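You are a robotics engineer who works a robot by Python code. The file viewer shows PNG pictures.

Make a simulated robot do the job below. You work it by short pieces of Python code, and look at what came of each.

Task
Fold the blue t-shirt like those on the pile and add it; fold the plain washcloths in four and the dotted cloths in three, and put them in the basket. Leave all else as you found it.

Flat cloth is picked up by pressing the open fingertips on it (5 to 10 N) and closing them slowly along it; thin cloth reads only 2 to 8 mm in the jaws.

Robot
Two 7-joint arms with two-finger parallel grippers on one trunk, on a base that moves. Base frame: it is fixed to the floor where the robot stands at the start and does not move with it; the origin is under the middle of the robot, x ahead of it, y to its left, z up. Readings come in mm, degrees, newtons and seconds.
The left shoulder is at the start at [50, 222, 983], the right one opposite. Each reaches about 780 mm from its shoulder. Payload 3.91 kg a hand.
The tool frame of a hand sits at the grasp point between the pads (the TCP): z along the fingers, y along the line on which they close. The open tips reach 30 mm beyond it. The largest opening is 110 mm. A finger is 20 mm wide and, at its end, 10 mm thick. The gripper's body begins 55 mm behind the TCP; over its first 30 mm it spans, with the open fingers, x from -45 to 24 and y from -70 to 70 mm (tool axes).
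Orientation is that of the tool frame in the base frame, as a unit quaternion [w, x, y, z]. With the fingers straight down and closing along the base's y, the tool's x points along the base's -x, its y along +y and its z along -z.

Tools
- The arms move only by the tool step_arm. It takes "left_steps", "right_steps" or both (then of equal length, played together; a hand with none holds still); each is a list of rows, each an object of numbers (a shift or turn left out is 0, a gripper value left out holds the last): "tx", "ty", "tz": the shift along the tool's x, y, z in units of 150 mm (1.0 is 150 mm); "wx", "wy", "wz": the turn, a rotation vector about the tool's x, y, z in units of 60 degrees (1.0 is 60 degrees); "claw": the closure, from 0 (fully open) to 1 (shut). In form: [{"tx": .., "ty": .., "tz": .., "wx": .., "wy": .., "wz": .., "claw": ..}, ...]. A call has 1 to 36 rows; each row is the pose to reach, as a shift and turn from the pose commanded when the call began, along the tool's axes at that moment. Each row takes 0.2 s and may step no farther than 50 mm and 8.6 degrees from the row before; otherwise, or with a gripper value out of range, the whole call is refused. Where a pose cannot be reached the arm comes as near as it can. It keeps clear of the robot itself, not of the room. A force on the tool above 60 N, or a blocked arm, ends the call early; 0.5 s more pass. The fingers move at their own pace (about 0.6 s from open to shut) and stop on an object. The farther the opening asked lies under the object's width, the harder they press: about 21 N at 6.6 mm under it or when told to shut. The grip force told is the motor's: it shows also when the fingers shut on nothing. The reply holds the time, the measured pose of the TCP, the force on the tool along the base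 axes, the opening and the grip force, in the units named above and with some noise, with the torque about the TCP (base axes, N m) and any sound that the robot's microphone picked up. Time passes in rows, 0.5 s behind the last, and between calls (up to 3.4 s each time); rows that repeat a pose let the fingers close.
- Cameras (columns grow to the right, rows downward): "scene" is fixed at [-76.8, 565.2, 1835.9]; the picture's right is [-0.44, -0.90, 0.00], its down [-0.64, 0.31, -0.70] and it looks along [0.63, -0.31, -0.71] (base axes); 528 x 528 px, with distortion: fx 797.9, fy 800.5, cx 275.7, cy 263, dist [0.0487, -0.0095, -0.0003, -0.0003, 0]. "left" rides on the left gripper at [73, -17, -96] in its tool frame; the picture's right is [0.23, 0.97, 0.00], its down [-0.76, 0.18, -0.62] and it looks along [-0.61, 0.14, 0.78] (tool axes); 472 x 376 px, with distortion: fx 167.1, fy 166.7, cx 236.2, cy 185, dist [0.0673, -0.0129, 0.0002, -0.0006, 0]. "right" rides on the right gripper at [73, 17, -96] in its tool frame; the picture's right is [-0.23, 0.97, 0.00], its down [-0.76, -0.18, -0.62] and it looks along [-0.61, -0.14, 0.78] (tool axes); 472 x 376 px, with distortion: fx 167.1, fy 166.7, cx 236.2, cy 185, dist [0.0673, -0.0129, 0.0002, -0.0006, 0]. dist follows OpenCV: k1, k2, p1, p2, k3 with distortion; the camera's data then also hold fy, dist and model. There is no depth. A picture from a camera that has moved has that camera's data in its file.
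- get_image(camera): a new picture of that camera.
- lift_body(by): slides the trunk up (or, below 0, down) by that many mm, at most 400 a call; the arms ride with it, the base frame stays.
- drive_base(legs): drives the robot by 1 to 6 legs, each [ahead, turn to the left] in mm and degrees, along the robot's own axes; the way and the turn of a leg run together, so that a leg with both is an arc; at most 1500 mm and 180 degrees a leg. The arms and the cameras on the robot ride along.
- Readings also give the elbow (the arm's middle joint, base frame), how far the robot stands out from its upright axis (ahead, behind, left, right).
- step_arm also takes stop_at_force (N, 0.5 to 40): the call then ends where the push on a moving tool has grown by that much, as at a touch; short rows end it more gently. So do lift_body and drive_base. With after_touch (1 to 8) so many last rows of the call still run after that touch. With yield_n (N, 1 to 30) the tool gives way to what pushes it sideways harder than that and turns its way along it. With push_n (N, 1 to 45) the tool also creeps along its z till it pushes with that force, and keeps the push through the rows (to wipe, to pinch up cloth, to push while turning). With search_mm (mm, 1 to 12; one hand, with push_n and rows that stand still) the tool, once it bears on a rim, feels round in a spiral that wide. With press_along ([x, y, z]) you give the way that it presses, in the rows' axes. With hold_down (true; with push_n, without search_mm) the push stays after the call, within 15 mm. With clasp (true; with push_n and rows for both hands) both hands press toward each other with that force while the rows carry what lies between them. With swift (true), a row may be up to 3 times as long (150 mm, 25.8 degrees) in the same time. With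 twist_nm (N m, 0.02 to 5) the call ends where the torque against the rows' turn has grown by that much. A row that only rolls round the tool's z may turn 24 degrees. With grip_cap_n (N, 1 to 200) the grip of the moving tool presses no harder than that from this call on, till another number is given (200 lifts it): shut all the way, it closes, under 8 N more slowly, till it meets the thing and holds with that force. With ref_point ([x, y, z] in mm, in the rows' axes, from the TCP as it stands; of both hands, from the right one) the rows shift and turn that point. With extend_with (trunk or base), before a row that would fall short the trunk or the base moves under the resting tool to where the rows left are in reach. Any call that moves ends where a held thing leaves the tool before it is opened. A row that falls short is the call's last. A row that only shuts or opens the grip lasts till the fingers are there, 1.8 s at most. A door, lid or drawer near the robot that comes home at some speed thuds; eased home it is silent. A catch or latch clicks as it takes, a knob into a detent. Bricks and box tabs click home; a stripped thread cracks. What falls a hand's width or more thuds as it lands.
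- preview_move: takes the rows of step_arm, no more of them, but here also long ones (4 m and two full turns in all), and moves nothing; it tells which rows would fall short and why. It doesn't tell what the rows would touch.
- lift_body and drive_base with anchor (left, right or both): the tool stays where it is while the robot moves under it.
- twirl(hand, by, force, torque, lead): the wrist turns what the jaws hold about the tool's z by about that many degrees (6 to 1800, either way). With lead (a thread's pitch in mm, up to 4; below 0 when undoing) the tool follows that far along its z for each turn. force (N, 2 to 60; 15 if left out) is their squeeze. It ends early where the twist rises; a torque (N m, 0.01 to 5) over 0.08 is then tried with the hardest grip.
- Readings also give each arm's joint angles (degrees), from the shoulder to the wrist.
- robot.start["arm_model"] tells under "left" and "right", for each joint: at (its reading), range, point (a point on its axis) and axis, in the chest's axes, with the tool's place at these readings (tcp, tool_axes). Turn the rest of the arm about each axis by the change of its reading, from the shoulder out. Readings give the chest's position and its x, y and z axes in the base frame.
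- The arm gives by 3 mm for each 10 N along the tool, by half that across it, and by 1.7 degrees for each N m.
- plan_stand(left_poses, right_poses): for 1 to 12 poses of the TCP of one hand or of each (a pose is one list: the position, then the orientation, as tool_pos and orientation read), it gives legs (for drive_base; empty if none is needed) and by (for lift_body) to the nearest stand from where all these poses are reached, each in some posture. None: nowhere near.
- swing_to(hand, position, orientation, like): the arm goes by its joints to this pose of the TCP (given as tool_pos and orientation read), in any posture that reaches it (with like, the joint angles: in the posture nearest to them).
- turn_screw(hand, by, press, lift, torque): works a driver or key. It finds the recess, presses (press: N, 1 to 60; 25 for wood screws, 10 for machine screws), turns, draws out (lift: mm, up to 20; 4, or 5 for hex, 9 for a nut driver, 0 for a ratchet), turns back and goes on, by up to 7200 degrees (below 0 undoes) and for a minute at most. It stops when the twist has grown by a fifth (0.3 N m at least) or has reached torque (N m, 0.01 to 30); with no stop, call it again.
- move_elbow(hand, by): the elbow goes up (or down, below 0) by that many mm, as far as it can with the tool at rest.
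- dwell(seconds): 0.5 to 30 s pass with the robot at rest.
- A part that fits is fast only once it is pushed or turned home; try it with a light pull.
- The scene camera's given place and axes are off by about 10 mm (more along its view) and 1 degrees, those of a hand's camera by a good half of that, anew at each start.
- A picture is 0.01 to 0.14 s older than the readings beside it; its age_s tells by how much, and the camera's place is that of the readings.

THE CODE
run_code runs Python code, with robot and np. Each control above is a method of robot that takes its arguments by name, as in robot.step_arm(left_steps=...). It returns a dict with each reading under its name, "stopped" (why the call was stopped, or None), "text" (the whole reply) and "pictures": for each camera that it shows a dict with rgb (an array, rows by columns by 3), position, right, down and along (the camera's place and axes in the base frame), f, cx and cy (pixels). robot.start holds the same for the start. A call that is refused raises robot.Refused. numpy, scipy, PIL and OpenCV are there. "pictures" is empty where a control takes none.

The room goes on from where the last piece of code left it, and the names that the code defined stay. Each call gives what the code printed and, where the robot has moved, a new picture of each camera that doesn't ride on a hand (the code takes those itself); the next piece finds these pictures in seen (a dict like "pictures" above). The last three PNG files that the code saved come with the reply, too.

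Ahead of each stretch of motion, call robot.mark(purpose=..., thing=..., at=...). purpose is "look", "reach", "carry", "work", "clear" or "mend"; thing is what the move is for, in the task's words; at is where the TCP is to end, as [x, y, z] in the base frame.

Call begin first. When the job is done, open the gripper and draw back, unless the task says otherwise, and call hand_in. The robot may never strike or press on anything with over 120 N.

Request:
begin()

```text
The code runs in /workdir/runs/start0.
t: 0.0
left_tool_pos: [372.3, 387.9, 988.7]
left_orientation: [0.0, 0.0, 1.0, 0.001]
left_wrist_force: [0.0, 0.0, 0.0]
left_moment: [0.0, 0.0, 0.0]
left_grip_width: 110.0
left_gripper_force: 0.1
left_joint angles: [-8.8, 124.2, 20.5, 98.8, 124.8, -93.2, 18.7]
left_elbow: [95.0, 464.0, 1151.0]
right_tool_pos: [403.8, -2.3, 942.6]
right_orientation: [0.001, 0.001, 1.0, 0.0]
right_wrist_force: [0.0, 0.0, 0.0]
right_moment: [0.0, 0.0, 0.0]
right_grip_width: 110.0
right_gripper_force: 0.0
right_joint angles: [110.3, 14.2, -86.7, 90.0, -70.2, 98.0, -102.2]
right_elbow: [325.0, -276.0, 1086.0]
trunk travel left (down, up): [-225.0, 258.0]
robot x, y, heading: [-2.3, -3.3, -0.1]
stands out: [450.0, 290.0, 540.0, 330.0]
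chest position: [0.0, 0.0, 982.8]
chest axes: [[1.0, 0.0, 0.0], [0.0, 1.0, 0.0], [0.0, 0.0, 1.0]]
at 0 s; pictures: scene
```

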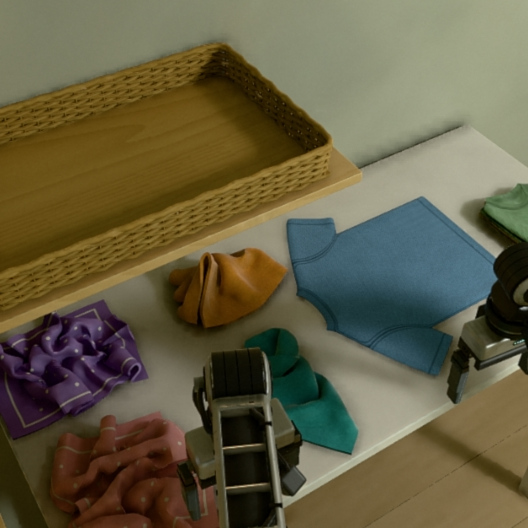

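```python
from PIL import Image
import cv2, json
print({k:v for k,v in robot.start.items() if k not in('pictures','text')})
P={}
for c in ['scene','left','right']:
    r=robot.get_image(camera=c)
    P[c]=r['pictures'][c]
    print(c,{k:v for k,v in P[c].items() if k!='rgb'})
    im=Image.fromarray(P[c]['rgb']); im=im.resize((im.width*2,im.height*2),Image.LANCZOS); im.save(f'{c}0.png')
```

```text
{'stopped': None, 't': 0.0, 'left_tool_pos': [372.3, 387.9, 988.7], 'left_orientation': [0.0, 0.0, 1.0, 0.001], 'left_wrist_force': [0.0, 0.0, 0.0], 'left_moment': [0.0, 0.0, 0.0], 'left_grip_width': 110.0, 'left_gripper_force': 0.1, 'left_joint angles': [-8.8, 124.2, 20.5, 98.8, 124.8, -93.2, 18.7], 'left_elbow': [95.0, 464.0, 1151.0], 'right_tool_pos': [403.8, -2.3, 942.6], 'right_orientation': [0.001, 0.001, 1.0, 0.0], 'right_wrist_force': [0.0, 0.0, 0.0], 'right_moment': [0.0, 0.0, 0.0], 'right_grip_width': 110.0, 'right_gripper_force': 0.0, 'right_joint angles': [110.3, 14.2, -86.7, 90.0, -70.2, 98.0, -102.2], 'right_elbow': [325.0, -276.0, 1086.0], 'trunk travel left (down, up)': [-225.0, 258.0], 'robot x, y, heading': [-2.3, -3.3, -0.1], 'stands out': [450.0, 290.0, 540.0, 330.0], 'chest position': [0.0, 0.0, 982.8], 'chest axes': [[1.0, 0.0, 0.0], [0.0, 1.0, 0.0], [0.0, 0.0, 1.0]], 'arm_model': {'left': {'at': [-8.84, 124.25, 20.5, 98.75, 124.84, -93.17, 18.72], 'range': [[-66.0, 170.0], [-23.0, 147.0], [-147.0, 147.0], [2.0, 144.0], [-164.0, 164.0], [-115.0, 115.0], [-172.0, 172.0]], 'point': [[50.0, 157.8, 0.0], [50.0, 222.2, 0.0], [57.7, 296.0, 49.6], [95.1, 464.3, 168.3], [186.9, 450.5, 184.9], [372.1, 387.7, 195.8], [372.2, 387.8, 140.8]], 'axis': [[0.0, -1.0, 0.0], [0.9881, 0.0, -0.1536], [-0.0865, -0.8266, -0.5561], [0.227, 0.5271, -0.8189], [-0.9456, 0.3206, -0.0558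], [-0.321, -0.9471, -0.0011], [-0.0007, -0.0009, 1.0]], 'slides': [False, False, False, False, False, False, False], 'tcp': [372.3, 387.9, 5.8], 'tool_axes': [[-1.0, 0.0, -0.0007], [0.0, 1.0, 0.0009], [0.0007, 0.0009, -1.0]]}, 'right': {'at': [110.33, 14.22, -86.71, 89.97, -70.23, 98.01, -102.21], 'range': [[-66.0, 170.0], [-23.0, 147.0], [-147.0, 147.0], [2.0, 144.0], [-164.0, 164.0], [-115.0, 115.0], [-172.0, 172.0]], 'point': [[50.0, -157.8, 0.0], [50.0, -222.2, 0.0], [131.2, -244.2, 30.1], [324.7, -276.0, 103.0], [362.3, -191.7, 122.6], [403.5, -2.2, 149.8], [403.6, -2.3, 94.8]], 'axis': [[0.0, -1.0, 0.0], [0.3474, 0.0, -0.9377], [0.909, -0.2456, 0.3367], [-0.36, -0.0557, 0.9313], [0.2105, 0.9676, 0.1392], [-0.9771, 0.2128, -0.0018], [0.0017, -0.0005, -1.0]], 'slides': [False, False, False, False, False, False, False], 'tcp': [403.8, -2.3, -40.2], 'tool_axes': [[-1.0, 0.0013, -0.0017], [0.0013, 1.0, -0.0005], [0.0017, -0.0005, -1.0]]}}}
scene {'position': array([ -76.8,  565.2, 1835.9]), 'right': array([-0.438, -0.899,  0.   ]), 'down': array([-0.6414,  0.3125, -0.7007]), 'along': array([ 0.6299, -0.3069, -0.7135]), 'f': 797.9, 'cx': 275.7, 'cy': 263.0, 'fy': 800.5, 'dist': array([ 0.0487, -0.0095, -0.0003, -0.0003,  0.    ]), 'model': 'radial', 'age_s': 0.077}
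left {'position': array([ 300.2,  370.4, 1082.9]), 'right': array([-2.283e-01,  9.736e-01,  1.000e-04]), 'down': array([0.7604, 0.1782, 0.6245]), 'along': array([ 0.608 ,  0.1426, -0.7811]), 'f': 167.1, 'cx': 236.2, 'cy': 185.0, 'fy': 166.7, 'dist': array([ 0.0673, -0.0129,  0.0002, -0.0006,  0.    ]), 'model': 'radial', 'age_s': 0.027}
right {'position': array([ 330.2,   14.4, 1038. ]), 'right': array([ 2.275e-01,  9.737e-01, -5.000e-04]), 'down': array([ 0.7601, -0.1773,  0.6252]), 'along': array([ 0.6087, -0.1426, -0.7805]), 'f': 167.1, 'cx': 236.2, 'cy': 185.0, 'fy': 166.7, 'dist': array([ 0.0673, -0.0129,  0.0002, -0.0006,  0.    ]), 'model': 'radial', 'age_s': 0.022}
at 0 s; pictures: scene0.png, left0.png, right0.png
```

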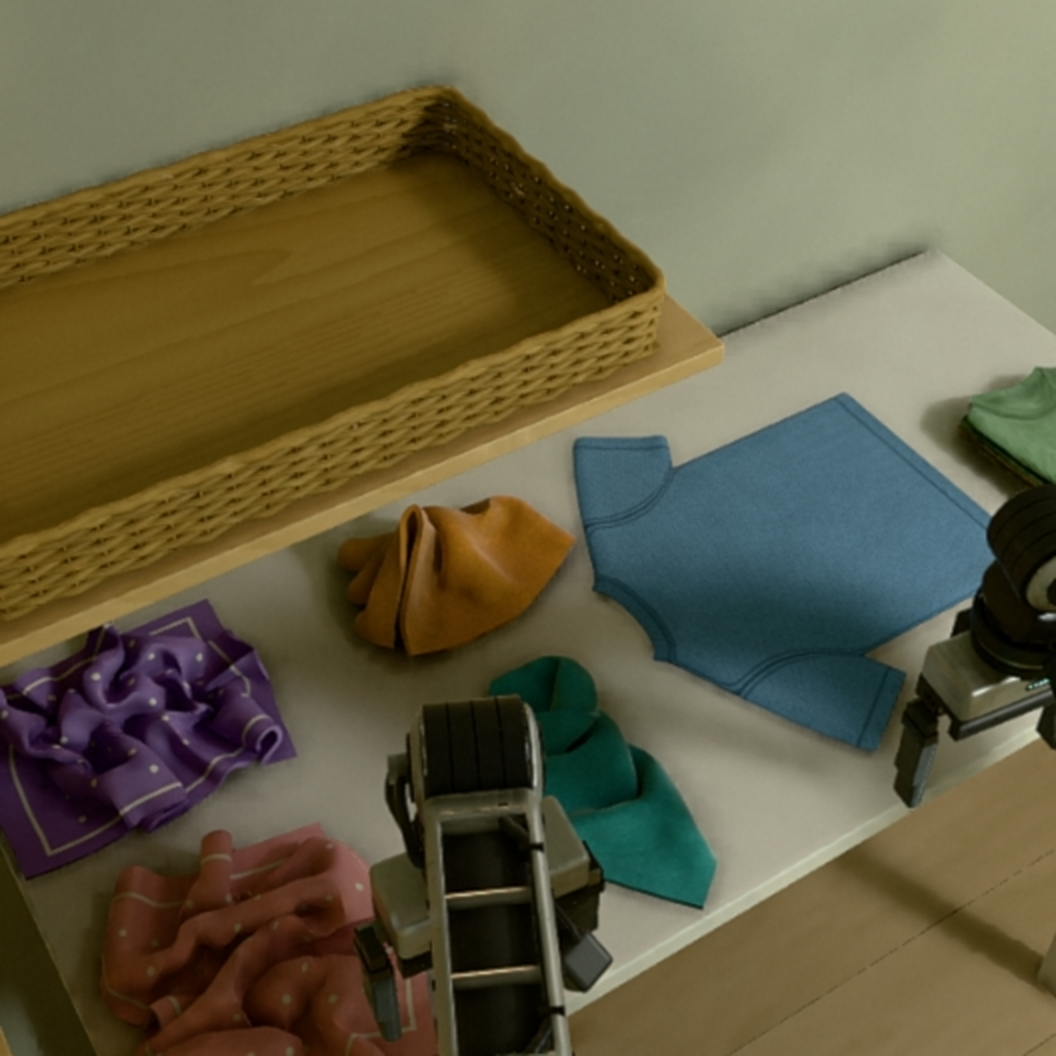

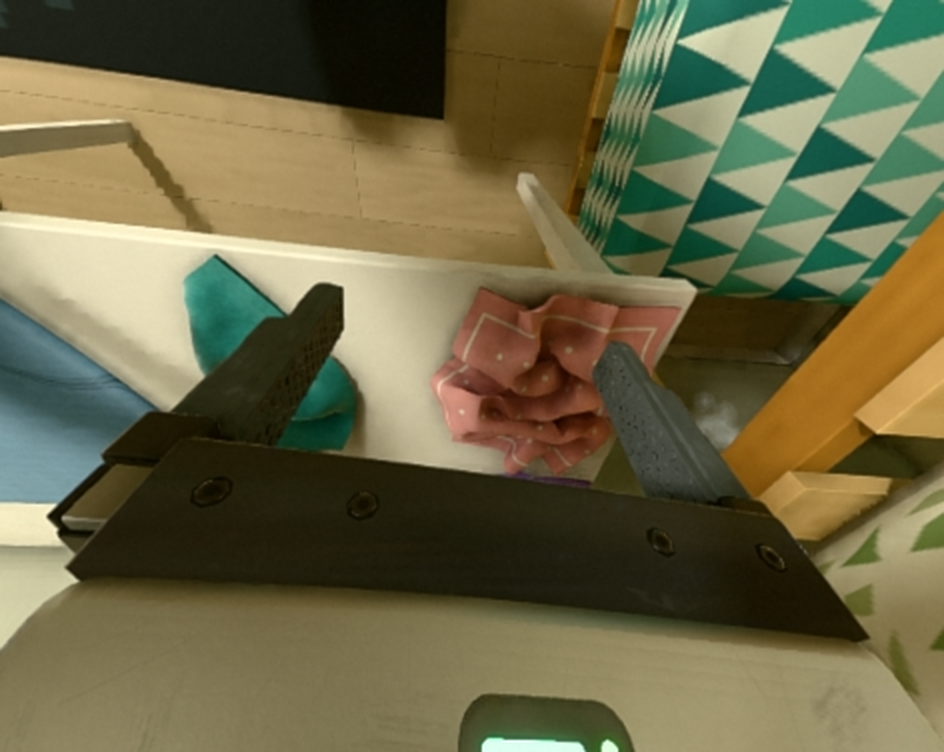

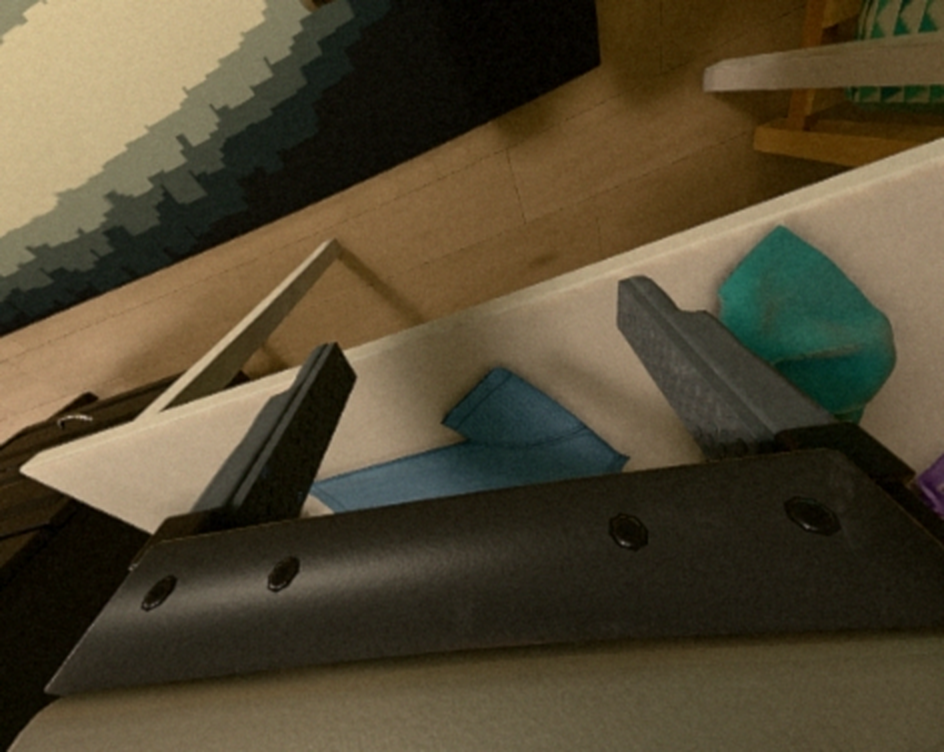

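```python
def K(p): return np.array([[p['f'],0,p['cx']],[0,p.get('fy',p['f']),p['cy']],[0,0,1.]])
def Rm(p): return np.array([p['right'],p['down'],p['along']],float)
def ray(p,uv):
    n=cv2.undistortPointsIter(np.array([[uv]],float),K(p),np.array(p['dist'],float),None,None,(cv2.TERM_CRITERIA_COUNT|cv2.TERM_CRITERIA_EPS,50,1e-9))[0,0]
    d=Rm(p).T@np.array([n[0],n[1],1.]); return np.array(p['position'],float),d/np.linalg.norm(d)
def onz(p,uv,z):
    o,d=ray(p,uv); return o+d*(z-o[2])/d[2]
def proj(p,X):
    X=np.asarray(X,float).reshape(-1,3); c=(X-np.array(p['position']))@Rm(p).T
    x=c[:,0]/c[:,2]; y=c[:,1]/c[:,2]; k1,k2,p1,p2,k3=p['dist']; r2=x*x+y*y
    s=1+k1*r2+k2*r2*r2+k3*r2**3
    xd=x*s+2*p1*x*y+p2*(r2+2*x*x); yd=y*s+p1*(r2+2*y*y)+2*p2*x*y
    uv=np.stack([xd*p['f']+p['cx'],yd*p.get('fy',p['f'])+p['cy']],1)
    uv[(c[:,2]<=1)|(r2>4.2)]=-1e4
    return uv
def tri(obs):
    A=np.zeros((3,3));b=np.zeros(3);rs=[]
    for p,uv in obs:
        o,d=ray(p,uv);M=np.eye(3)-np.outer(d,d);A+=M;b+=M@o;rs.append((o,M))
    X=np.linalg.solve(A,b); return X.round(1),[round(np.linalg.norm(M@(X-o)),1) for o,M in rs]
print('teal',tri([(P['scene'],(351.5,453.5)),(P['left'],(108.5,127.5)),(P['right'],(390.5,113.5))]))
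print('teal LR',tri([(P['left'],(108.5,127.5)),(P['right'],(390.5,113.5))]))
print('sleeve',tri([(P['scene'],(438,375.5)),(P['right'],(249.5,183.5))]))
print('sleeve2',tri([(P['scene'],(453,336.5)),(P['right'],(221.5,211))]))
print('neck',tri([(P['scene'],(327.5,329)),(P['right'],(314.5,228.5))]))
```

```text
teal (array([442.1, 192.1, 803.3]), [np.float64(6.3), np.float64(5.5), np.float64(0.8)])
teal LR (array([445.2, 192.7, 804.1]), [np.float64(2.3), np.float64(2.3)])
sleeve (array([499. ,  -0.9, 813.3]), [np.float64(7.1), np.float64(7.1)])
sleeve2 (array([541.4, -59.1, 828.5]), [np.float64(5.4), np.float64(5.4)])
neck (array([656.6, 110.8, 810.9]), [np.float64(4.1), np.float64(4.1)])
at 0 s; pictures: none, as the robot has not moved
```

```python
from PIL import ImageDraw
def topview(p,z,xr=(350,1100),yr=(-550,750),s=1.0,name=None,grid=True,step=50):
    # image: up = +x, left = +y
    W=int((yr[1]-yr[0])*s);H=int((xr[1]-xr[0])*s)
    ys=yr[1]-(np.arange(W)+.5)/s; xs=xr[1]-(np.arange(H)+.5)/s
    Y,X=np.meshgrid(ys,xs)
    uv=proj(p,np.stack([X.ravel(),Y.ravel(),np.full(X.size,z)],1)).astype(np.float32)
    out=cv2.remap(np.ascontiguousarray(p['rgb']),uv[:,0].reshape(H,W),uv[:,1].reshape(H,W),cv2.INTER_CUBIC)
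    im=Image.fromarray(out)
    if grid:
        d=ImageDraw.Draw(im,'RGBA')
        for x in range(int(np.ceil(xr[0]/step))*step,int(xr[1])+1,step):
            v=(xr[1]-x)*s; d.line([(0,v),(W,v)],fill=(255,255,255,60 if x%100 else 110)); d.text((2,v-11),str(x),fill=(255,255,0,255))
        for y in range(int(np.ceil(yr[0]/step))*step,int(yr[1])+1,step):
            u=(yr[1]-y)*s; d.line([(u,0),(u,H)],fill=(255,255,255,60 if y%100 else 110)); d.text((u+2,2),str(y),fill=(255,255,0,255))
    if name: im.save(name)
    return im
topview(P['scene'],805,(350,1150),(-600,800),1.0,'t1.png')
topview(P['left'],805,(350,1150),(-600,800),1.0,'t2.png')
topview(P['right'],805,(350,1150),(-600,800),1.0,'t3.png')
```

```text
at 0 s; pictures: t1.png, t2.png, t3.png
```

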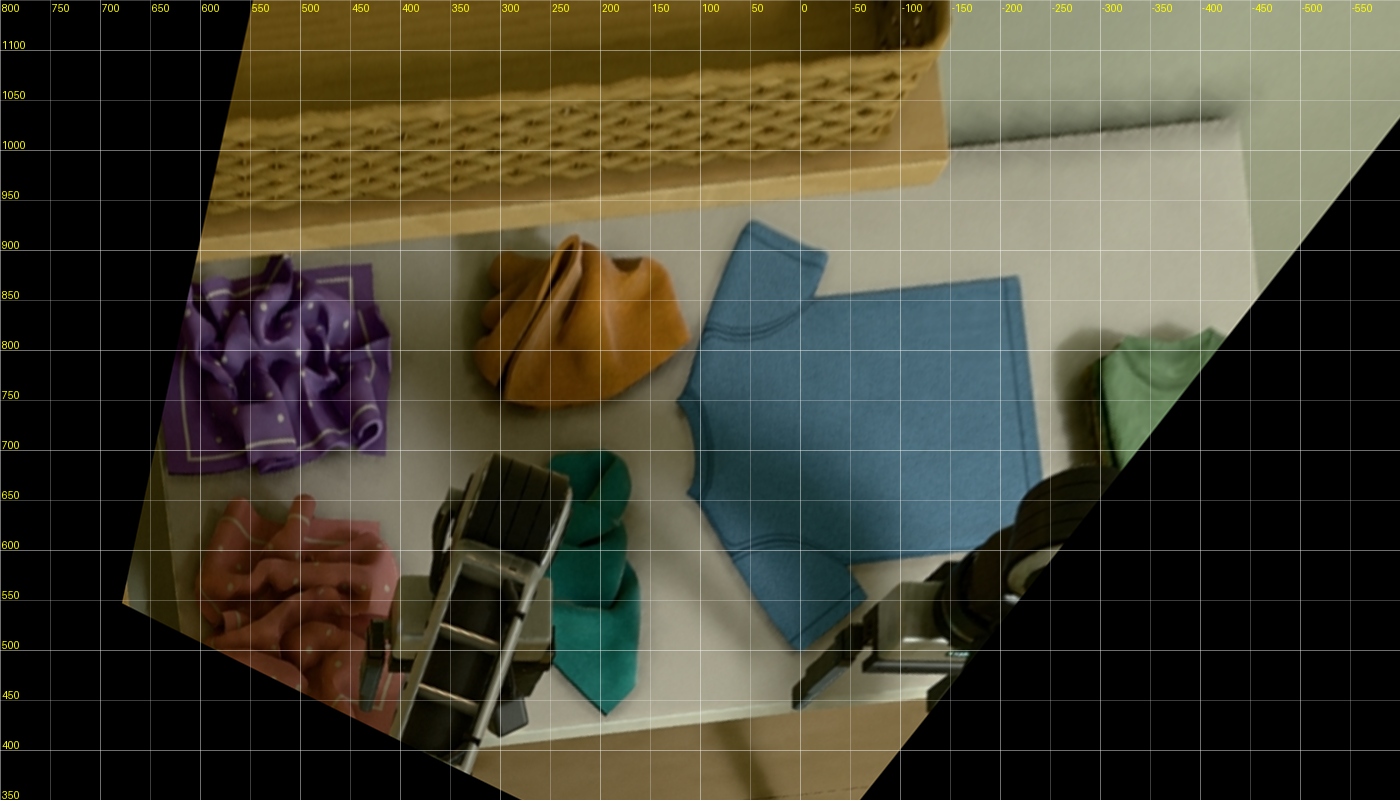

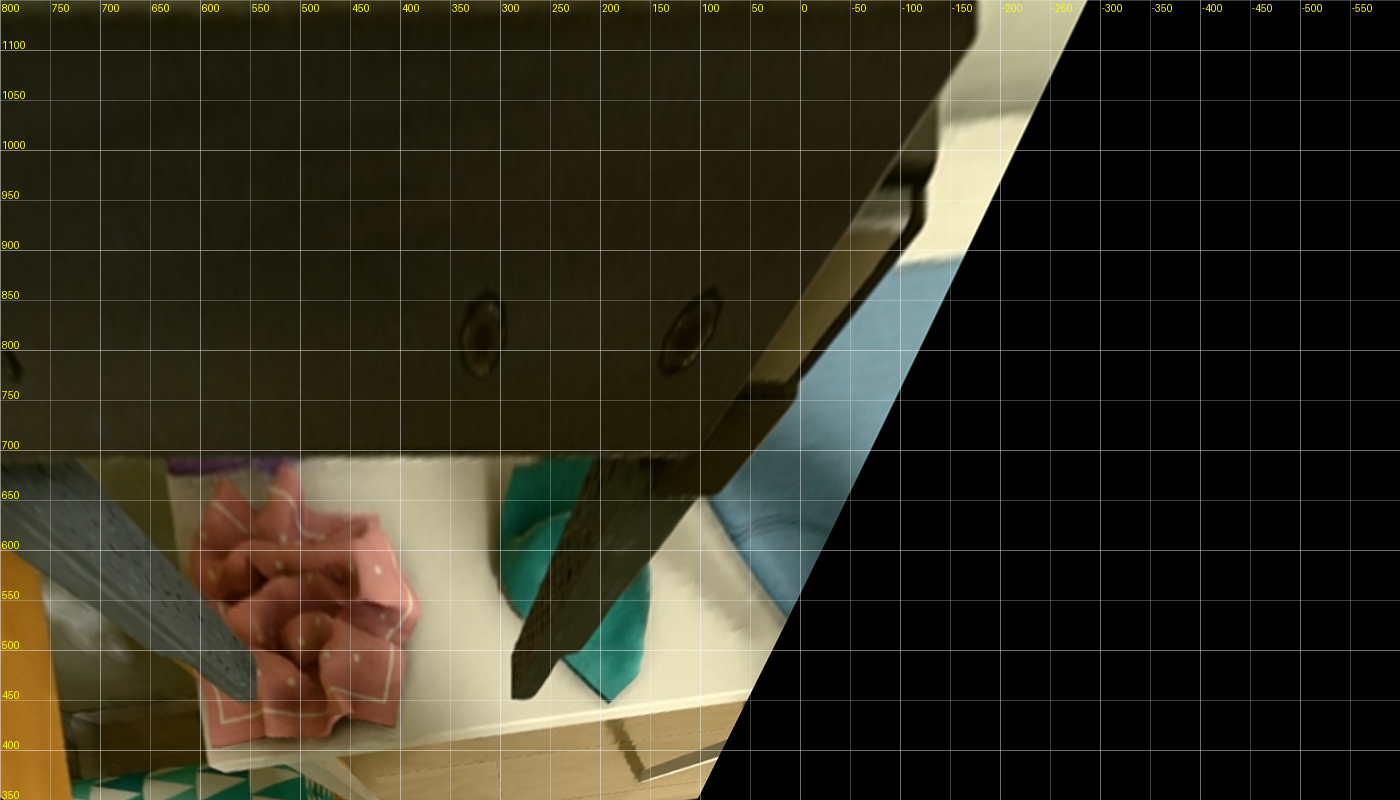

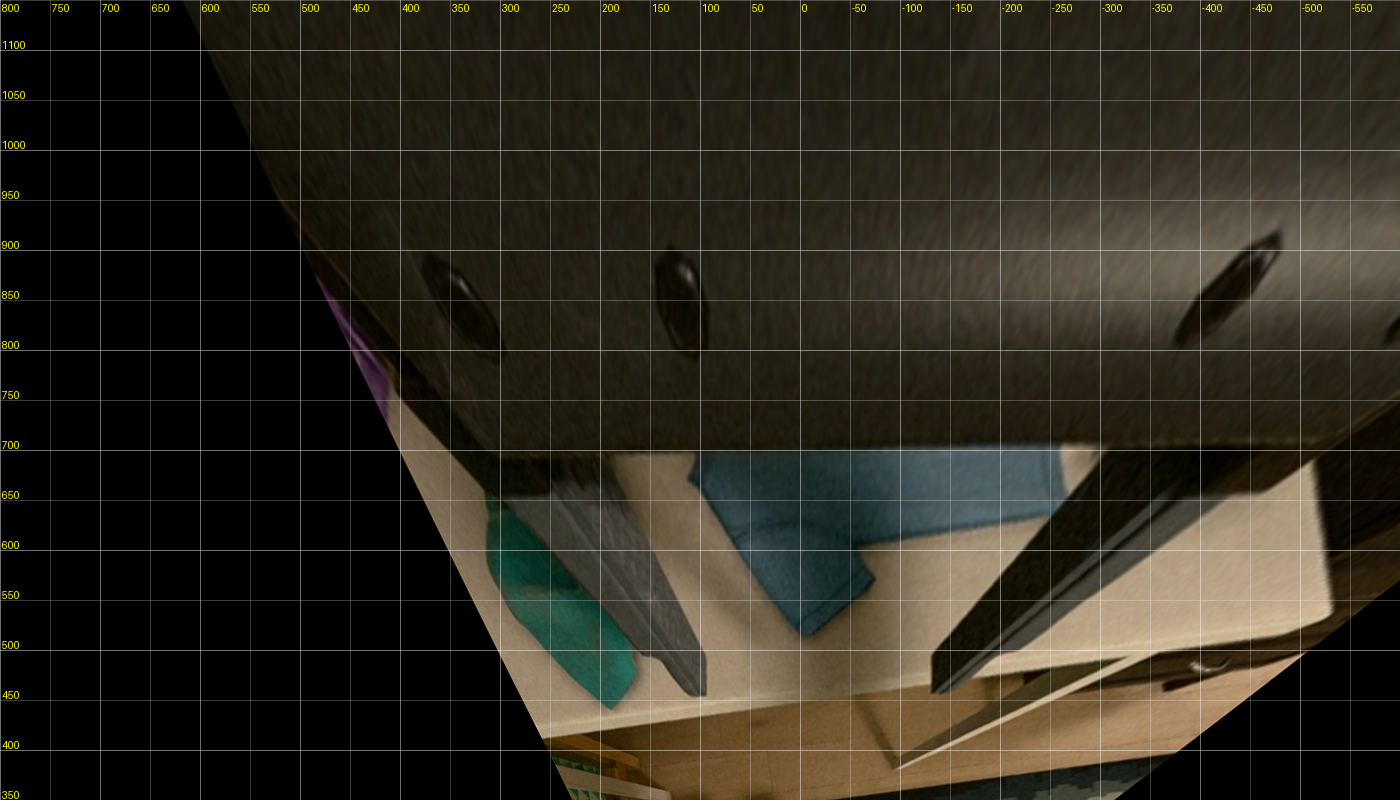

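```python
th=np.radians(7.3)
def uv_(X): return np.array([X[0]*np.cos(th)+X[1]*np.sin(th),-X[0]*np.sin(th)+X[1]*np.cos(th),X[2]]).round(0)
S=P['scene']
print('table back',uv_(onz(S,(362,168),805)),uv_(onz(S,(465,126),805)))
for z in [950,1000,1025,1050,1075,1100]:
    print(z,'shelf FR',uv_(onz(S,(361.5,172),z)),'shelf F left',uv_(onz(S,(0,324),z)),'basket bottom BR',uv_(onz(S,(213,75),z+5)),'FR bottom',uv_(onz(S,(328,177),z)),'top BR',uv_(onz(S,(224,43),z+70)),'top FR',uv_(onz(S,(331,143),z+70)))
im=Image.fromarray(S['rgb']).crop((400,140,528,300)).resize((896,1120),Image.BICUBIC); im.save('a.png')
im=Image.fromarray(S['rgb']).crop((150,230,380,470)).resize((1150,1200),Image.BICUBIC); im.save('b.png')
print(robot.plan_stand(left_poses=[[900,50,835,0,0,1,0],[500,0,835,0,0,1,0]],right_poses=[[870,-210,835,0,0,1,0],[620,-240,835,0,0,1,0]]))
```

```text
table back [ 972. -282.  805.] [ 964. -555.  805.]
950 shelf FR [ 827. -154.  950.] shelf F left [838. 492. 950.] basket bottom BR [1228.  -88.  955.] FR bottom [848. -98. 950.] top BR [1222. -114. 1020.] top FR [ 850. -101. 1020.]
1000 shelf FR [ 780. -114. 1000.] shelf F left [ 791.  497. 1000.] basket bottom BR [1158.  -51. 1005.] FR bottom [ 800.  -60. 1000.] top BR [1147.  -72. 1070.] top FR [ 797.  -60. 1070.]
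1025 shelf FR [ 756.  -93. 1025.] shelf F left [ 767.  499. 1025.] basket bottom BR [1123.  -32. 1030.] FR bottom [ 776.  -41. 1025.] top BR [1110.  -51. 1095.] top FR [ 771.  -39. 1095.]
1050 shelf FR [ 733.  -73. 1050.] shelf F left [ 743.  501. 1050.] basket bottom BR [1088.  -13. 1055.] FR bottom [ 752.  -22. 1050.] top BR [1072.  -30. 1120.] top FR [ 745.  -19. 1120.]
1075 shelf FR [ 709.  -52. 1075.] shelf F left [ 719.  503. 1075.] basket bottom BR [1053.    5. 1080.] FR bottom [ 727.   -3. 1075.] top BR [1035.   -9. 1145.] top FR [ 719.    2. 1145.]
1100 shelf FR [ 686.  -32. 1100.] shelf F left [ 695.  505. 1100.] basket bottom BR [1018.   24. 1105.] FR bottom [ 703.   16. 1100.] top BR [ 997.   12. 1170.] top FR [ 693.   22. 1170.]
{'stopped': None, 'text': 'legs: None\nby: None', 'legs': None, 'by': None, 'pictures': {}}
at 0 s; pictures: scene, a.png, b.png
```

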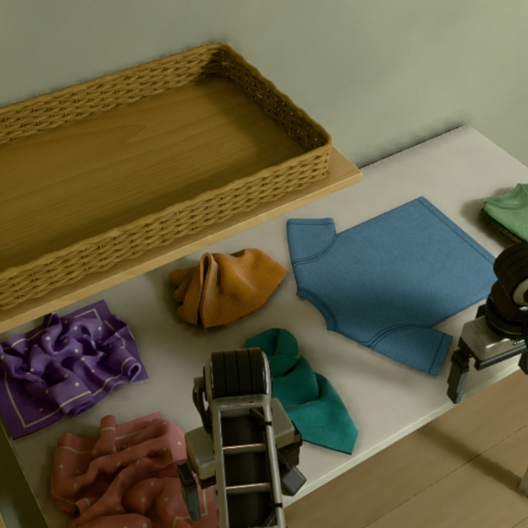

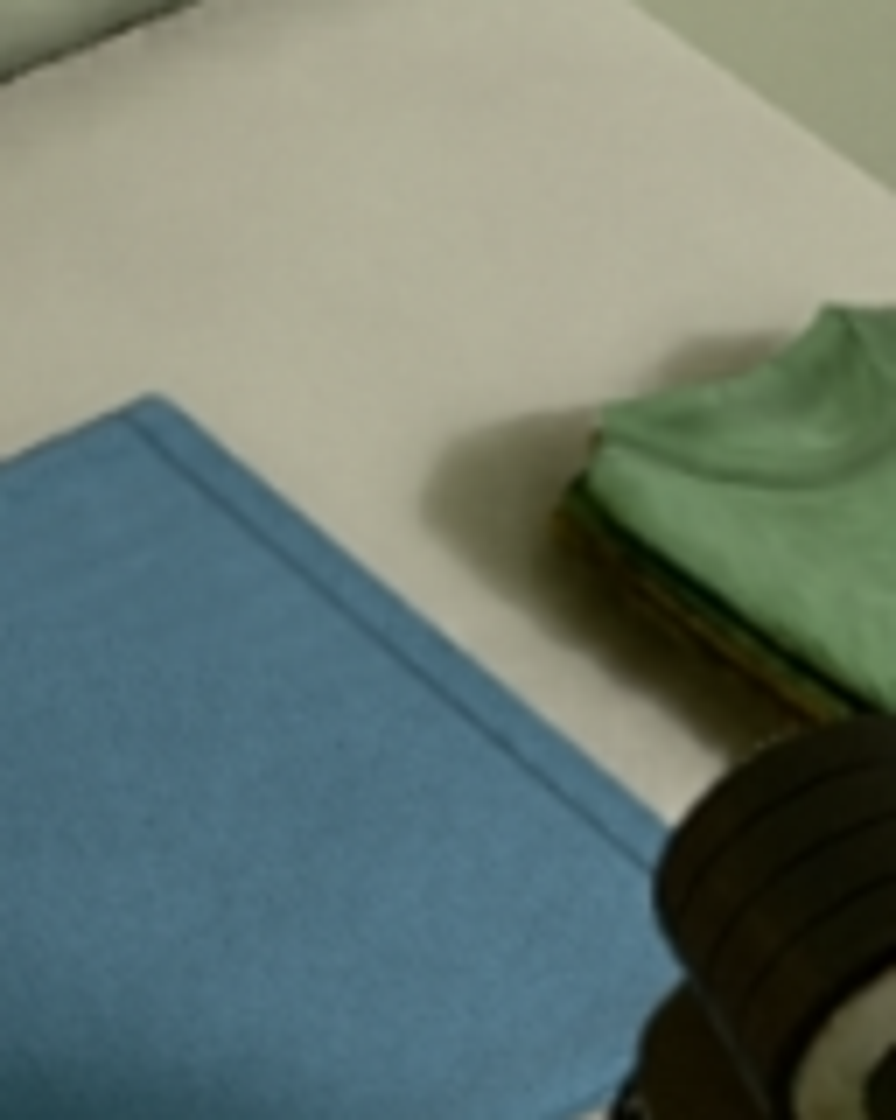

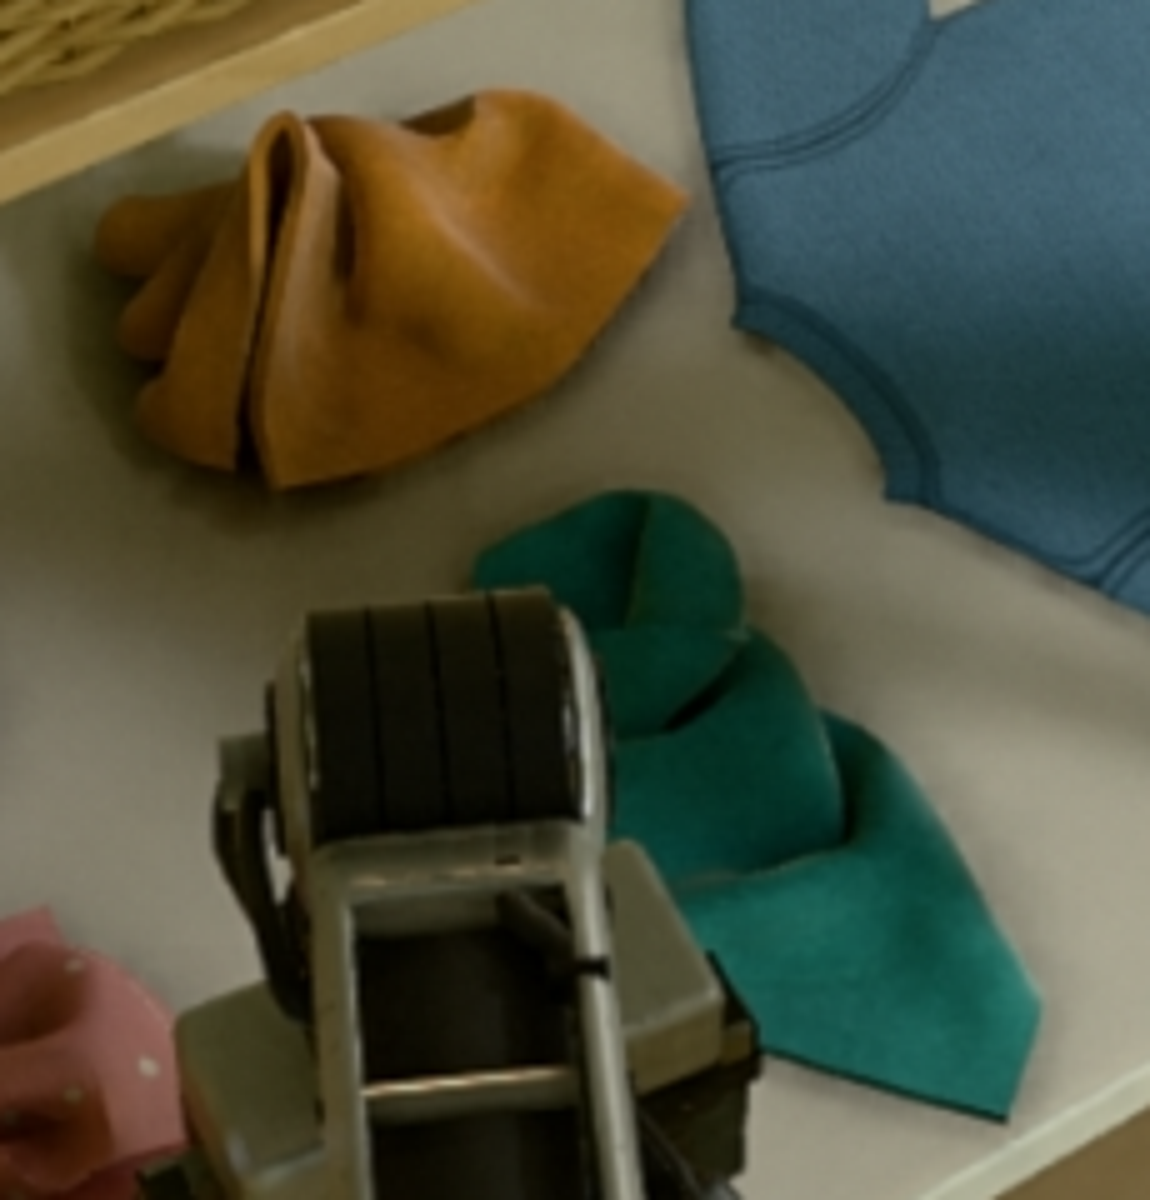

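```python
for x in [600,700,750,800,850,900,1000,1200]:
    r=robot.plan_stand(right_poses=[[x,-150,835,0,0,1,0]]); print(x,r['legs'],r['by'])
for x in [700,800,850,900]:
    r=robot.plan_stand(left_poses=[[x,50,835,0,0,1,0]],right_poses=[[x,-210,835,0,0,1,0]]); print(x,r['legs'],r['by'])
r=robot.preview_move(right_steps=[dict(tx=-300/150,tz=100/150)]); print(r)
```

```text
600 [[150.0, 0.0]] 0.0
700 [[225.0, 0.0]] 0.0
750 [[300.0, 0.0]] 0.0
800 [[300.0, 0.0]] 0.0
850 [[300.0, 0.0], [0.0, 15.0]] 0.0
900 [[0.0, -11.3], [382.4, 0.0], [0.0, 26.3]] -100.0
1000 [[0.0, -11.3], [382.4, 0.0], [0.0, 41.3]] -100.0
1200 None None
700 [[225.0, 0.0]] 0.0
800 [[0.0, -14.0], [309.2, 0.0], [0.0, 14.0]] 0.0
850 [[0.0, -11.3], [382.4, 0.0], [0.0, 11.3]] -100.0
900 [[0.0, -11.3], [382.4, 0.0], [0.0, 11.3]] -100.0
{'stopped': None, 'text': 'right hand would fall short: row 1 (row 1: the arm is stretched; short by 123.0 mm and 0.0 degrees; no clear posture reaches the last pose from here; it does with the base 200.0 mm ahead and 0.0 to the left; with extend_with the robot looks for a place from which the rows are in reach)', 'right hand would fall short': 'row 1 (row 1: the arm is stretched; short by 123.0 mm and 0.0 degrees; no clear posture reaches the last pose from here; it does with the base 200.0 mm ahead and 0.0 to the left; with extend_with the robot looks for a place from which the rows are in reach)', 'pictures': {}}
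at 0 s; pictures: scene
```

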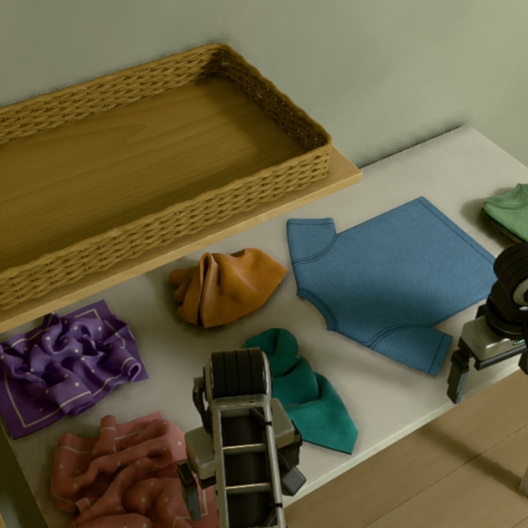

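```python
topview(P['left'],0,(-400,1200),(-1000,1400),0.5,'t2.png',step=100)
topview(P['right'],0,(-400,1200),(-1000,1400),0.5,'t3.png',step=100)
```

```text
at 0 s; pictures: t2.png, t3.png
```

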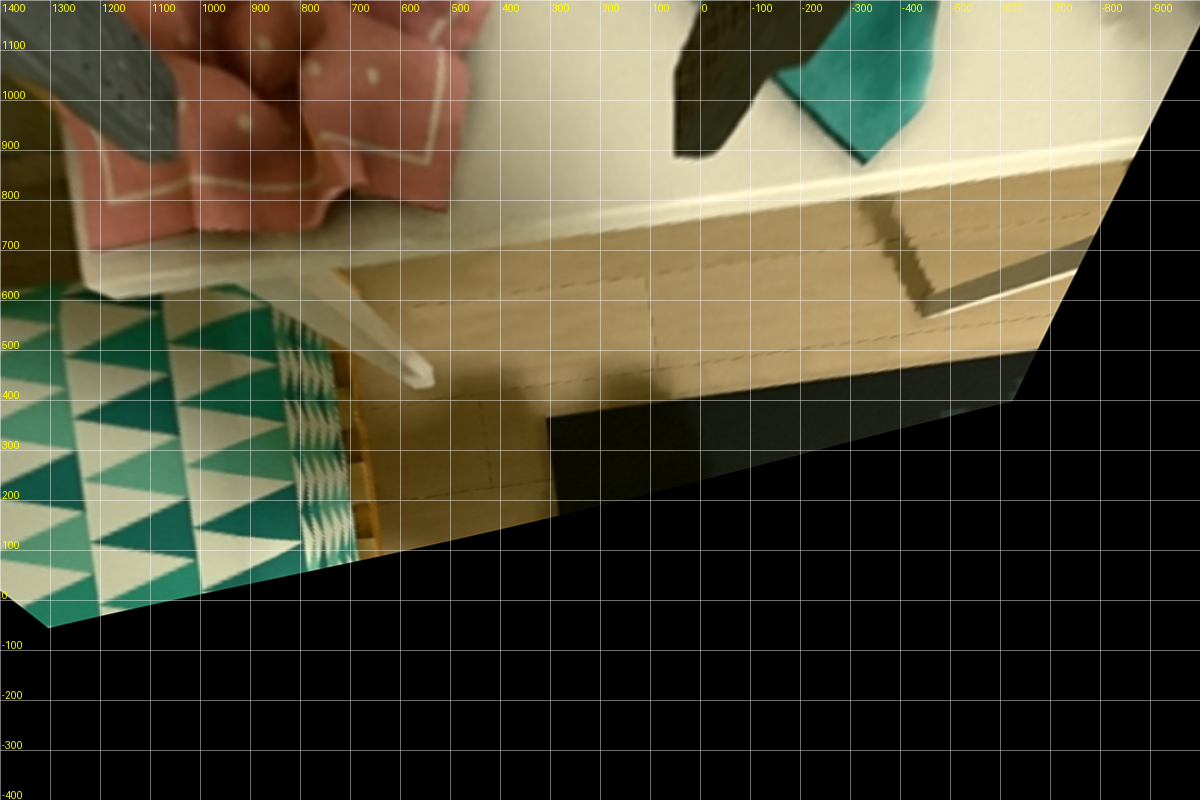

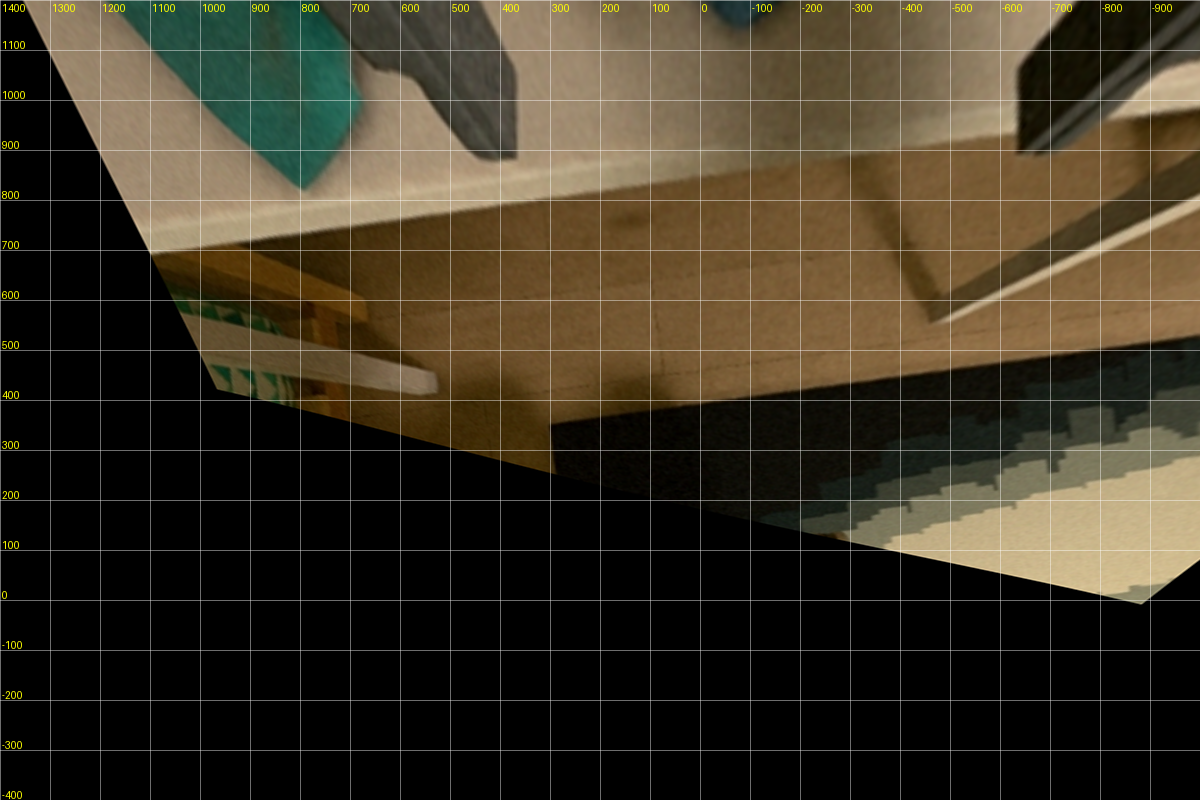

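```python
from scipy.spatial.transform import Rotation as Rot, Slerp
TH=7.3
RT=Rot.from_euler('z',TH,degrees=True)
R0=Rot.from_quat([0,1,0,0])
def T2B(p): return RT.apply(np.asarray(p,float))
def B2T(p): return RT.inv().apply(np.asarray(p,float))
def q2R(q): return Rot.from_quat([q[1],q[2],q[3],q[0]])
def R2q(R): x,y,z,w=R.as_quat(); return [w,x,y,z]
ST=dict(robot.start)
def pose(h): return np.array(ST[h+'_tool_pos'],float),q2R(ST[h+'_orientation'])
def row(p0,R0_,p,R,claw=None):
    t=R0_.inv().apply(p-p0)/150; w=np.degrees((R0_.inv()*R).as_rotvec())/60
    d=dict(tx=float(t[0]),ty=float(t[1]),tz=float(t[2]),wx=float(w[0]),wy=float(w[1]),wz=float(w[2]))
    if claw is not None: d['claw']=float(np.clip(claw,0,1))
    return d
p0,Rr=pose('right')
def lookR(zdir,ydir):
    z=np.array(zdir,float);z/=np.linalg.norm(z);y=np.array(ydir,float);y-=z*(y@z);y/=np.linalg.norm(y)
    return Rot.from_matrix(np.stack([np.cross(y,z),y,z],1))
for z in [950,850,790,700,600]:
    R=lookR((-0.5,0.6,-0.6),(-0.77,-0.64,0))
    for R in [lookR((-0.4,0.6,-0.7),(-0.83,-0.55,0))]:
        rows=[row(p0,Rr,np.array([300,0,z]),R,1)]+[row(p0,Rr,np.array([x,0,z]),R,1) for x in range(280,-1,-20)]
        r=robot.preview_move(right_steps=rows); print(z,r['text'][:600])
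```

```text
950 right hand would fall short: row 1, 2, 3, 4, 5, 6, 7, 8, 9, 10, 11, 12, 13, 14, 15, 16 (row 1: joint 7 at its end (1 is at the shoulder); short by 31.0 mm and 38.0 degrees; no clear posture reaches the last pose from here; it does with the base -200.0 mm ahead and 0.0 to the left; with extend_with the robot looks for a place from which the rows are in reach)
850 right hand would fall short: row 1, 2, 3, 4, 5, 6, 7, 8, 9, 10, 11, 12, 13, 14, 15, 16 (row 1: joint 7 at its end (1 is at the shoulder); short by 48.0 mm and 44.0 degrees; no clear posture reaches the last pose from here; it does with the base -200.0 mm ahead and 0.0 to the left; with extend_with the robot looks for a place from which the rows are in reach)
790 right hand would fall short: row 1, 2, 3, 4, 5, 6, 7, 8, 9, 10, 11, 12, 13, 14, 15, 16 (row 1: joint 7 at its end (1 is at the shoulder); short by 68.0 mm and 47.0 degrees; no clear posture reaches the last pose from here; it does with the base -200.0 mm ahead and 0.0 to the left; with extend_with the robot looks for a place from which the rows are in reach)
700 right hand would fall short: row 1, 2, 3, 4, 5, 6, 7, 8, 9, 10, 11, 12, 13, 14, 15, 16 (row 1: joint 7 at its end (1 is at the shoulder); short by 101.0 mm and 50.0 degrees; no clear posture reaches the last pose from here; it does with the base -200.0 mm ahead and 0.0 to the left; with extend_with the robot looks for a place from which the rows are in reach)
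600 right hand would fall short: row 1, 2, 3, 4, 5, 6, 7, 8, 9, 10, 11, 12, 13, 14, 15, 16 (row 1: joint 7 at its end (1 is at the shoulder); short by 141.0 mm and 51.0 degrees; no clear posture reaches the last pose from here; it does with the base -200.0 mm ahead and 0.0 to the left and the trunk moved by -150.0; with extend_with the robot looks for a place from which the rows are in reach)
at 0 s; pictures: scene
```

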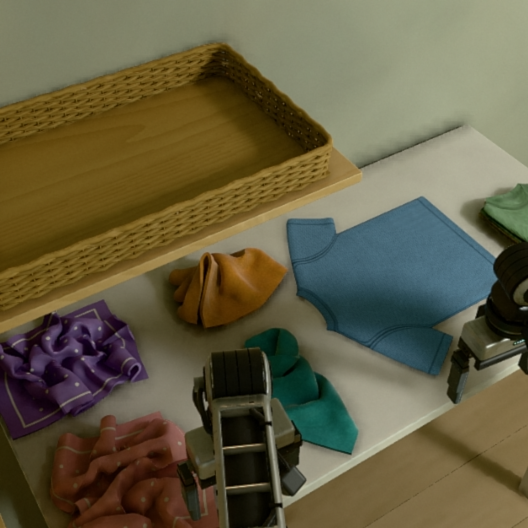

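```python
for z in [950,850,790,700,600]:
    for R in [lookR((-0.4,0.6,-0.7),(0.83,0.55,0))]:
        rows=[row(p0,Rr,np.array([300,0,z]),R,1)]+[row(p0,Rr,np.array([x,0,z]),R,1) for x in range(280,-1,-20)]
        r=robot.preview_move(right_steps=rows); print(z,r['text'][:330])
p0l,Rl=pose('left')
for z in [950,850,790,700,600]:
    for R in [lookR((-0.4,-0.6,-0.7),(0.83,-0.55,0))]:
        rows=[row(p0l,Rl,np.array([300,0,z]),R,1)]+[row(p0l,Rl,np.array([x,0,z]),R,1) for x in range(280,-1,-20)]
        r=robot.preview_move(left_steps=rows); print(z,r['text'][:330])
```

```text
950 right hand would fall short: row 8, 9, 10, 11, 12, 13, 14, 15, 16 (row 8: the arm would meet the robot's body; short by 15.0 mm and 0.0 degrees; no clear posture reaches the last pose from here; it does with the base -200.0 mm ahead and 0.0 to the left; with extend_with the robot looks for a place from which the rows are in reac
850 right hand would fall short: row 8, 9, 10, 11, 12, 13, 14, 15, 16 (row 8: joint 4 at its end (1 is at the shoulder); short by 5.0 mm and 0.0 degrees; no clear posture reaches the last pose from here; it does with the base -200.0 mm ahead and 0.0 to the left; with extend_with the robot looks for a place from which the rows are in
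790 right hand would fall short: row 8, 9, 10, 11, 12, 13, 14, 15, 16 (row 8: the arm would meet the robot's body; short by 11.0 mm and 0.0 degrees; no clear posture reaches the last pose from here; it does with the base -200.0 mm ahead and 0.0 to the left; with extend_with the robot looks for a place from which the rows are in reac
700 right hand would fall short: row 8, 9, 10, 11, 12, 13, 14, 15, 16 (row 8: the arm would meet the robot's body; short by 11.0 mm and 0.0 degrees; no clear posture reaches the last pose from here; it does with the base -200.0 mm ahead and 0.0 to the left; with extend_with the robot looks for a place from which the rows are in reac
600 right hand would fall short: row 5, 6, 7, 8, 9, 10, 11, 12, 13, 14, 15, 16 (row 5: the arm would meet the robot's body; short by 6.0 mm and 0.0 degrees; no clear posture reaches the last pose from here; it does with the base -200.0 mm ahead and 0.0 to the left and the trunk moved by -150.0; with extend_with the robot looks for a
950 left hand would fall short: row 8, 9, 10, 11, 12, 13, 14, 15, 16 (row 8: the arm would meet the robot's body; short by 14.0 mm and 0.0 degrees; no clear posture reaches the last pose from here; it does with the base -200.0 mm ahead and 0.0 to the left; with extend_with the robot looks for a place from which the rows are in reach
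850 left hand would fall short: row 8, 9, 10, 11, 12, 13, 14, 15, 16 (row 8: joint 2, 4 at its end (1 is at the shoulder); short by 5.0 mm and 0.0 degrees; no clear posture reaches the last pose from here; it does with the base -200.0 mm ahead and 0.0 to the left; with extend_with the robot looks for a place from which the rows are 
790 left hand would fall short: row 1, 2, 3, 4, 5, 6, 7, 8, 9, 10, 11, 12, 13, 14, 15, 16 (row 1: joint 1, 2 at its end (1 is at the shoulder); short by 20.0 mm and 6.0 degrees; no clear posture reaches the last pose from here; it does with the base -200.0 mm ahead and 0.0 to the left; with extend_with the robot looks for a place fr
700 left hand would fall short: row 1, 2, 3, 4, 5, 6, 7, 8, 9, 10, 11, 12, 13, 14, 15, 16 (row 1: joint 1, 2 at its end (1 is at the shoulder); short by 67.0 mm and 18.0 degrees; no clear posture reaches the last pose from here; it does with the base -200.0 mm ahead and 0.0 to the left; with extend_with the robot looks for a place f
600 left hand would fall short: row 1, 2, 3, 4, 5, 6, 7, 8, 9, 10, 11, 12, 13, 14, 15, 16 (row 1: joint 1, 2 at its end (1 is at the shoulder); short by 135.0 mm and 31.0 degrees; no clear posture reaches the last pose from here; it does with the base -200.0 mm ahead and 0.0 to the left and the trunk moved by -150.0; with extend_wit
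at 0 s; pictures: scene
```

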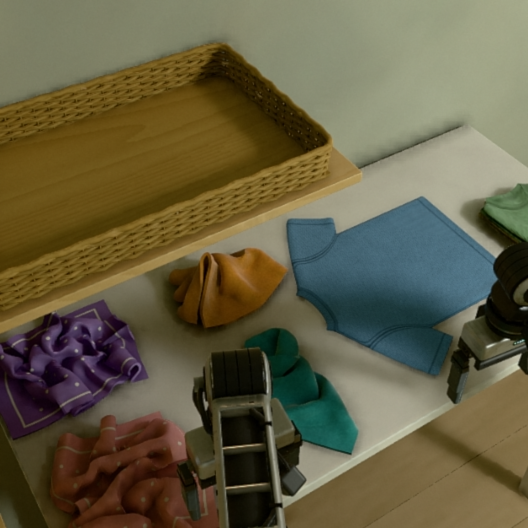

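```python
from scipy.interpolate import PchipInterpolator
def ori(yaw=0,pitch=0,roll=0):
    # table frame. yaw about vertical; then pitch>0: fingers point toward +u; roll>0: fingers point toward +v
    return Rot.from_euler('x',roll,degrees=True)*Rot.from_euler('y',-pitch,degrees=True)*Rot.from_euler('z',yaw,degrees=True)*R0
def tpose(h):
    p,R=pose(h); return B2T(p),RT.inv()*R
def tip(h):
    p,R=tpose(h); return p+R.apply([0,0,30])
CL={'left':0.,'right':0.}
def w2c(w): return 1-w/110.
def upd(r,show=True):
    for k,v in r.items():
        if k not in('pictures',): ST[k]=v
    if show: status(r)
    return r
def status(r=None):
    if r is not None and r.get('stopped'): print('STOPPED:',r['stopped'])
    for h in['left','right']:
        p,R=tpose(h)
        print(h,'tip',tip(h).round(1),'z',R.apply([0,0,1]).round(2),'y',R.apply([0,1,0]).round(2),'F',ST[h+'_wrist_force'],'w',ST[h+'_grip_width'],'g',ST[h+'_gripper_force'],'elb',B2T(ST[h+'_elbow']).round(0),'q',ST[h+'_joint angles'])
    print('t',ST['t'],'base',B2T([*ST['robot x, y, heading'][:2],0])[:2].round(0),round(ST['robot x, y, heading'][2]-TH,1),'chest',B2T(ST['chest position']).round(0))
    if r is not None:
        std={'stopped','t','text','pictures','trunk travel left (down, up)','robot x, y, heading','stands out','chest position','chest axes'}
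        ex={k:v for k,v in r.items() if k not in std and not k.startswith(('left_','right_'))}
        if ex: print(ex)
def plan(L=None,R=None,v=180.,w=36.,n=None,ease=True,hold=0):
    """waypoints: (fingertip point in table frame, orientation or None, opening mm or None)"""
    hs={h:W for h,W in(('left',L),('right',R)) if W}
    m=max(len(W) for W in hs.values()); D={}
    seg=np.zeros(m)
    for h,W in hs.items():
        assert len(W)==m
        p,Rr=tpose(h); ps=[tip(h)];Rs=[Rr];cs=[CL[h]]
        for wp in W:
            wp=list(wp)+[None]*(3-len(wp))
            ps.append(ps[-1] if wp[0] is None else np.array(wp[0],float));Rs.append(Rs[-1] if wp[1] is None else wp[1]);cs.append(cs[-1] if wp[2] is None else w2c(wp[2]))
        D[h]=(np.array(ps),Rs,np.array(cs))
        for i in range(m):
            seg[i]=max(seg[i],np.linalg.norm(ps[i+1]-ps[i])/v,np.degrees((Rs[i].inv()*Rs[i+1]).magnitude())/w,abs(cs[i+1]-cs[i])*0.7,0.02)
    ts=np.r_[0,np.cumsum(seg)]; T=ts[-1]
    N=n or max(1,int(np.ceil(T/0.2))+(1 if ease else 0))
    while True:
        s=np.arange(1,N+1)/N
        if ease and N>=3:
            a=min(0.3,1.5/N); vm=1/(1-a)
            s=np.where(s<a,vm*s*s/(2*a),np.where(s>1-a,1-vm*(1-s)**2/(2*a),vm*(s-a/2)))
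        tt=np.clip(s*T,0,T); out={};ok=True
        for h,(ps,Rs,cs) in D.items():
            P_=PchipInterpolator(ts,ps)(tt); R_=Slerp(ts,Rot.concatenate(Rs))(tt); c_=np.interp(tt,ts,cs)
            p0,r0=tpose(h); rows=[];pp,rp=p0,r0
            for i in range(N):
                tcp=P_[i]-R_[i].apply([0,0,30])
                if np.linalg.norm(tcp-pp)>48 or np.degrees((rp.inv()*R_[i]).magnitude())>8.3: ok=False
                rows.append(row(p0,r0,tcp,R_[i],c_[i]));pp,rp=tcp,R_[i]
            out[h+'_steps']=rows+[rows[-1]]*hold
        if ok: return out
        N+=1
def prev(pl):
    r=robot.preview_move(**pl); print('rows',len(list(pl.values())[0]),'|',r['text']); return 'short' not in r['text']
def run(pl,check=True,show=True,**kw):
    if check:
        r=robot.preview_move(**pl)
        if 'short' in r['text']: raise Exception(r['text'])
    r=robot.step_arm(**pl,**kw)
    for k,rows in pl.items(): CL[k.split('_')[0]]=rows[-1].get('claw',CL[k.split('_')[0]])
    return upd(r,show)
def mark(purpose,thing,at): robot.mark(purpose=purpose,thing=thing,at=[float(round(x)) for x in T2B(at)])
def pic(c):
    p=dict(robot.get_image(camera=c)['pictures'][c]); 
    for k in('position','right','down','along'): p[k]=B2T(p[k])
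    if c=='scene' and 'SC' in globals(): p.update(SC)
    return p
def save(p,name,s=2,box=None,gain=1.):
    im=Image.fromarray(np.clip(p['rgb']*float(gain),0,255).astype(np.uint8))
    if box: im=im.crop(box)
    im.resize((int(im.width*s),int(im.height*s)),Image.BICUBIC).save(name)
S0=pic('scene');L0=pic('left');R0p=pic('right')
topview(S0,805,(440,1000),(-600,600),1.15,'t1.png')
# ready poses, given in the robot's present frame (robot heading = -7.3 in the table frame)
def rel(p): return B2T(p)
Rrel=lambda yaw: RT.inv()*ori(yaw)
pl=plan(L=[(rel([290,70,925]),Rrel(-60),45)],R=[(rel([370,-165,925]),Rrel(-80),45)])
prev(pl)
```

```text
rows 13 | left hand would fall short: row 13 (row 13: joint 2 at its end (1 is at the shoulder); short by 12.0 mm and 2.0 degrees; another posture of the arm reaches the last pose; with extend_with the robot looks for a place from which the rows are in reach)
at 0 s; pictures: scene, t1.png
```

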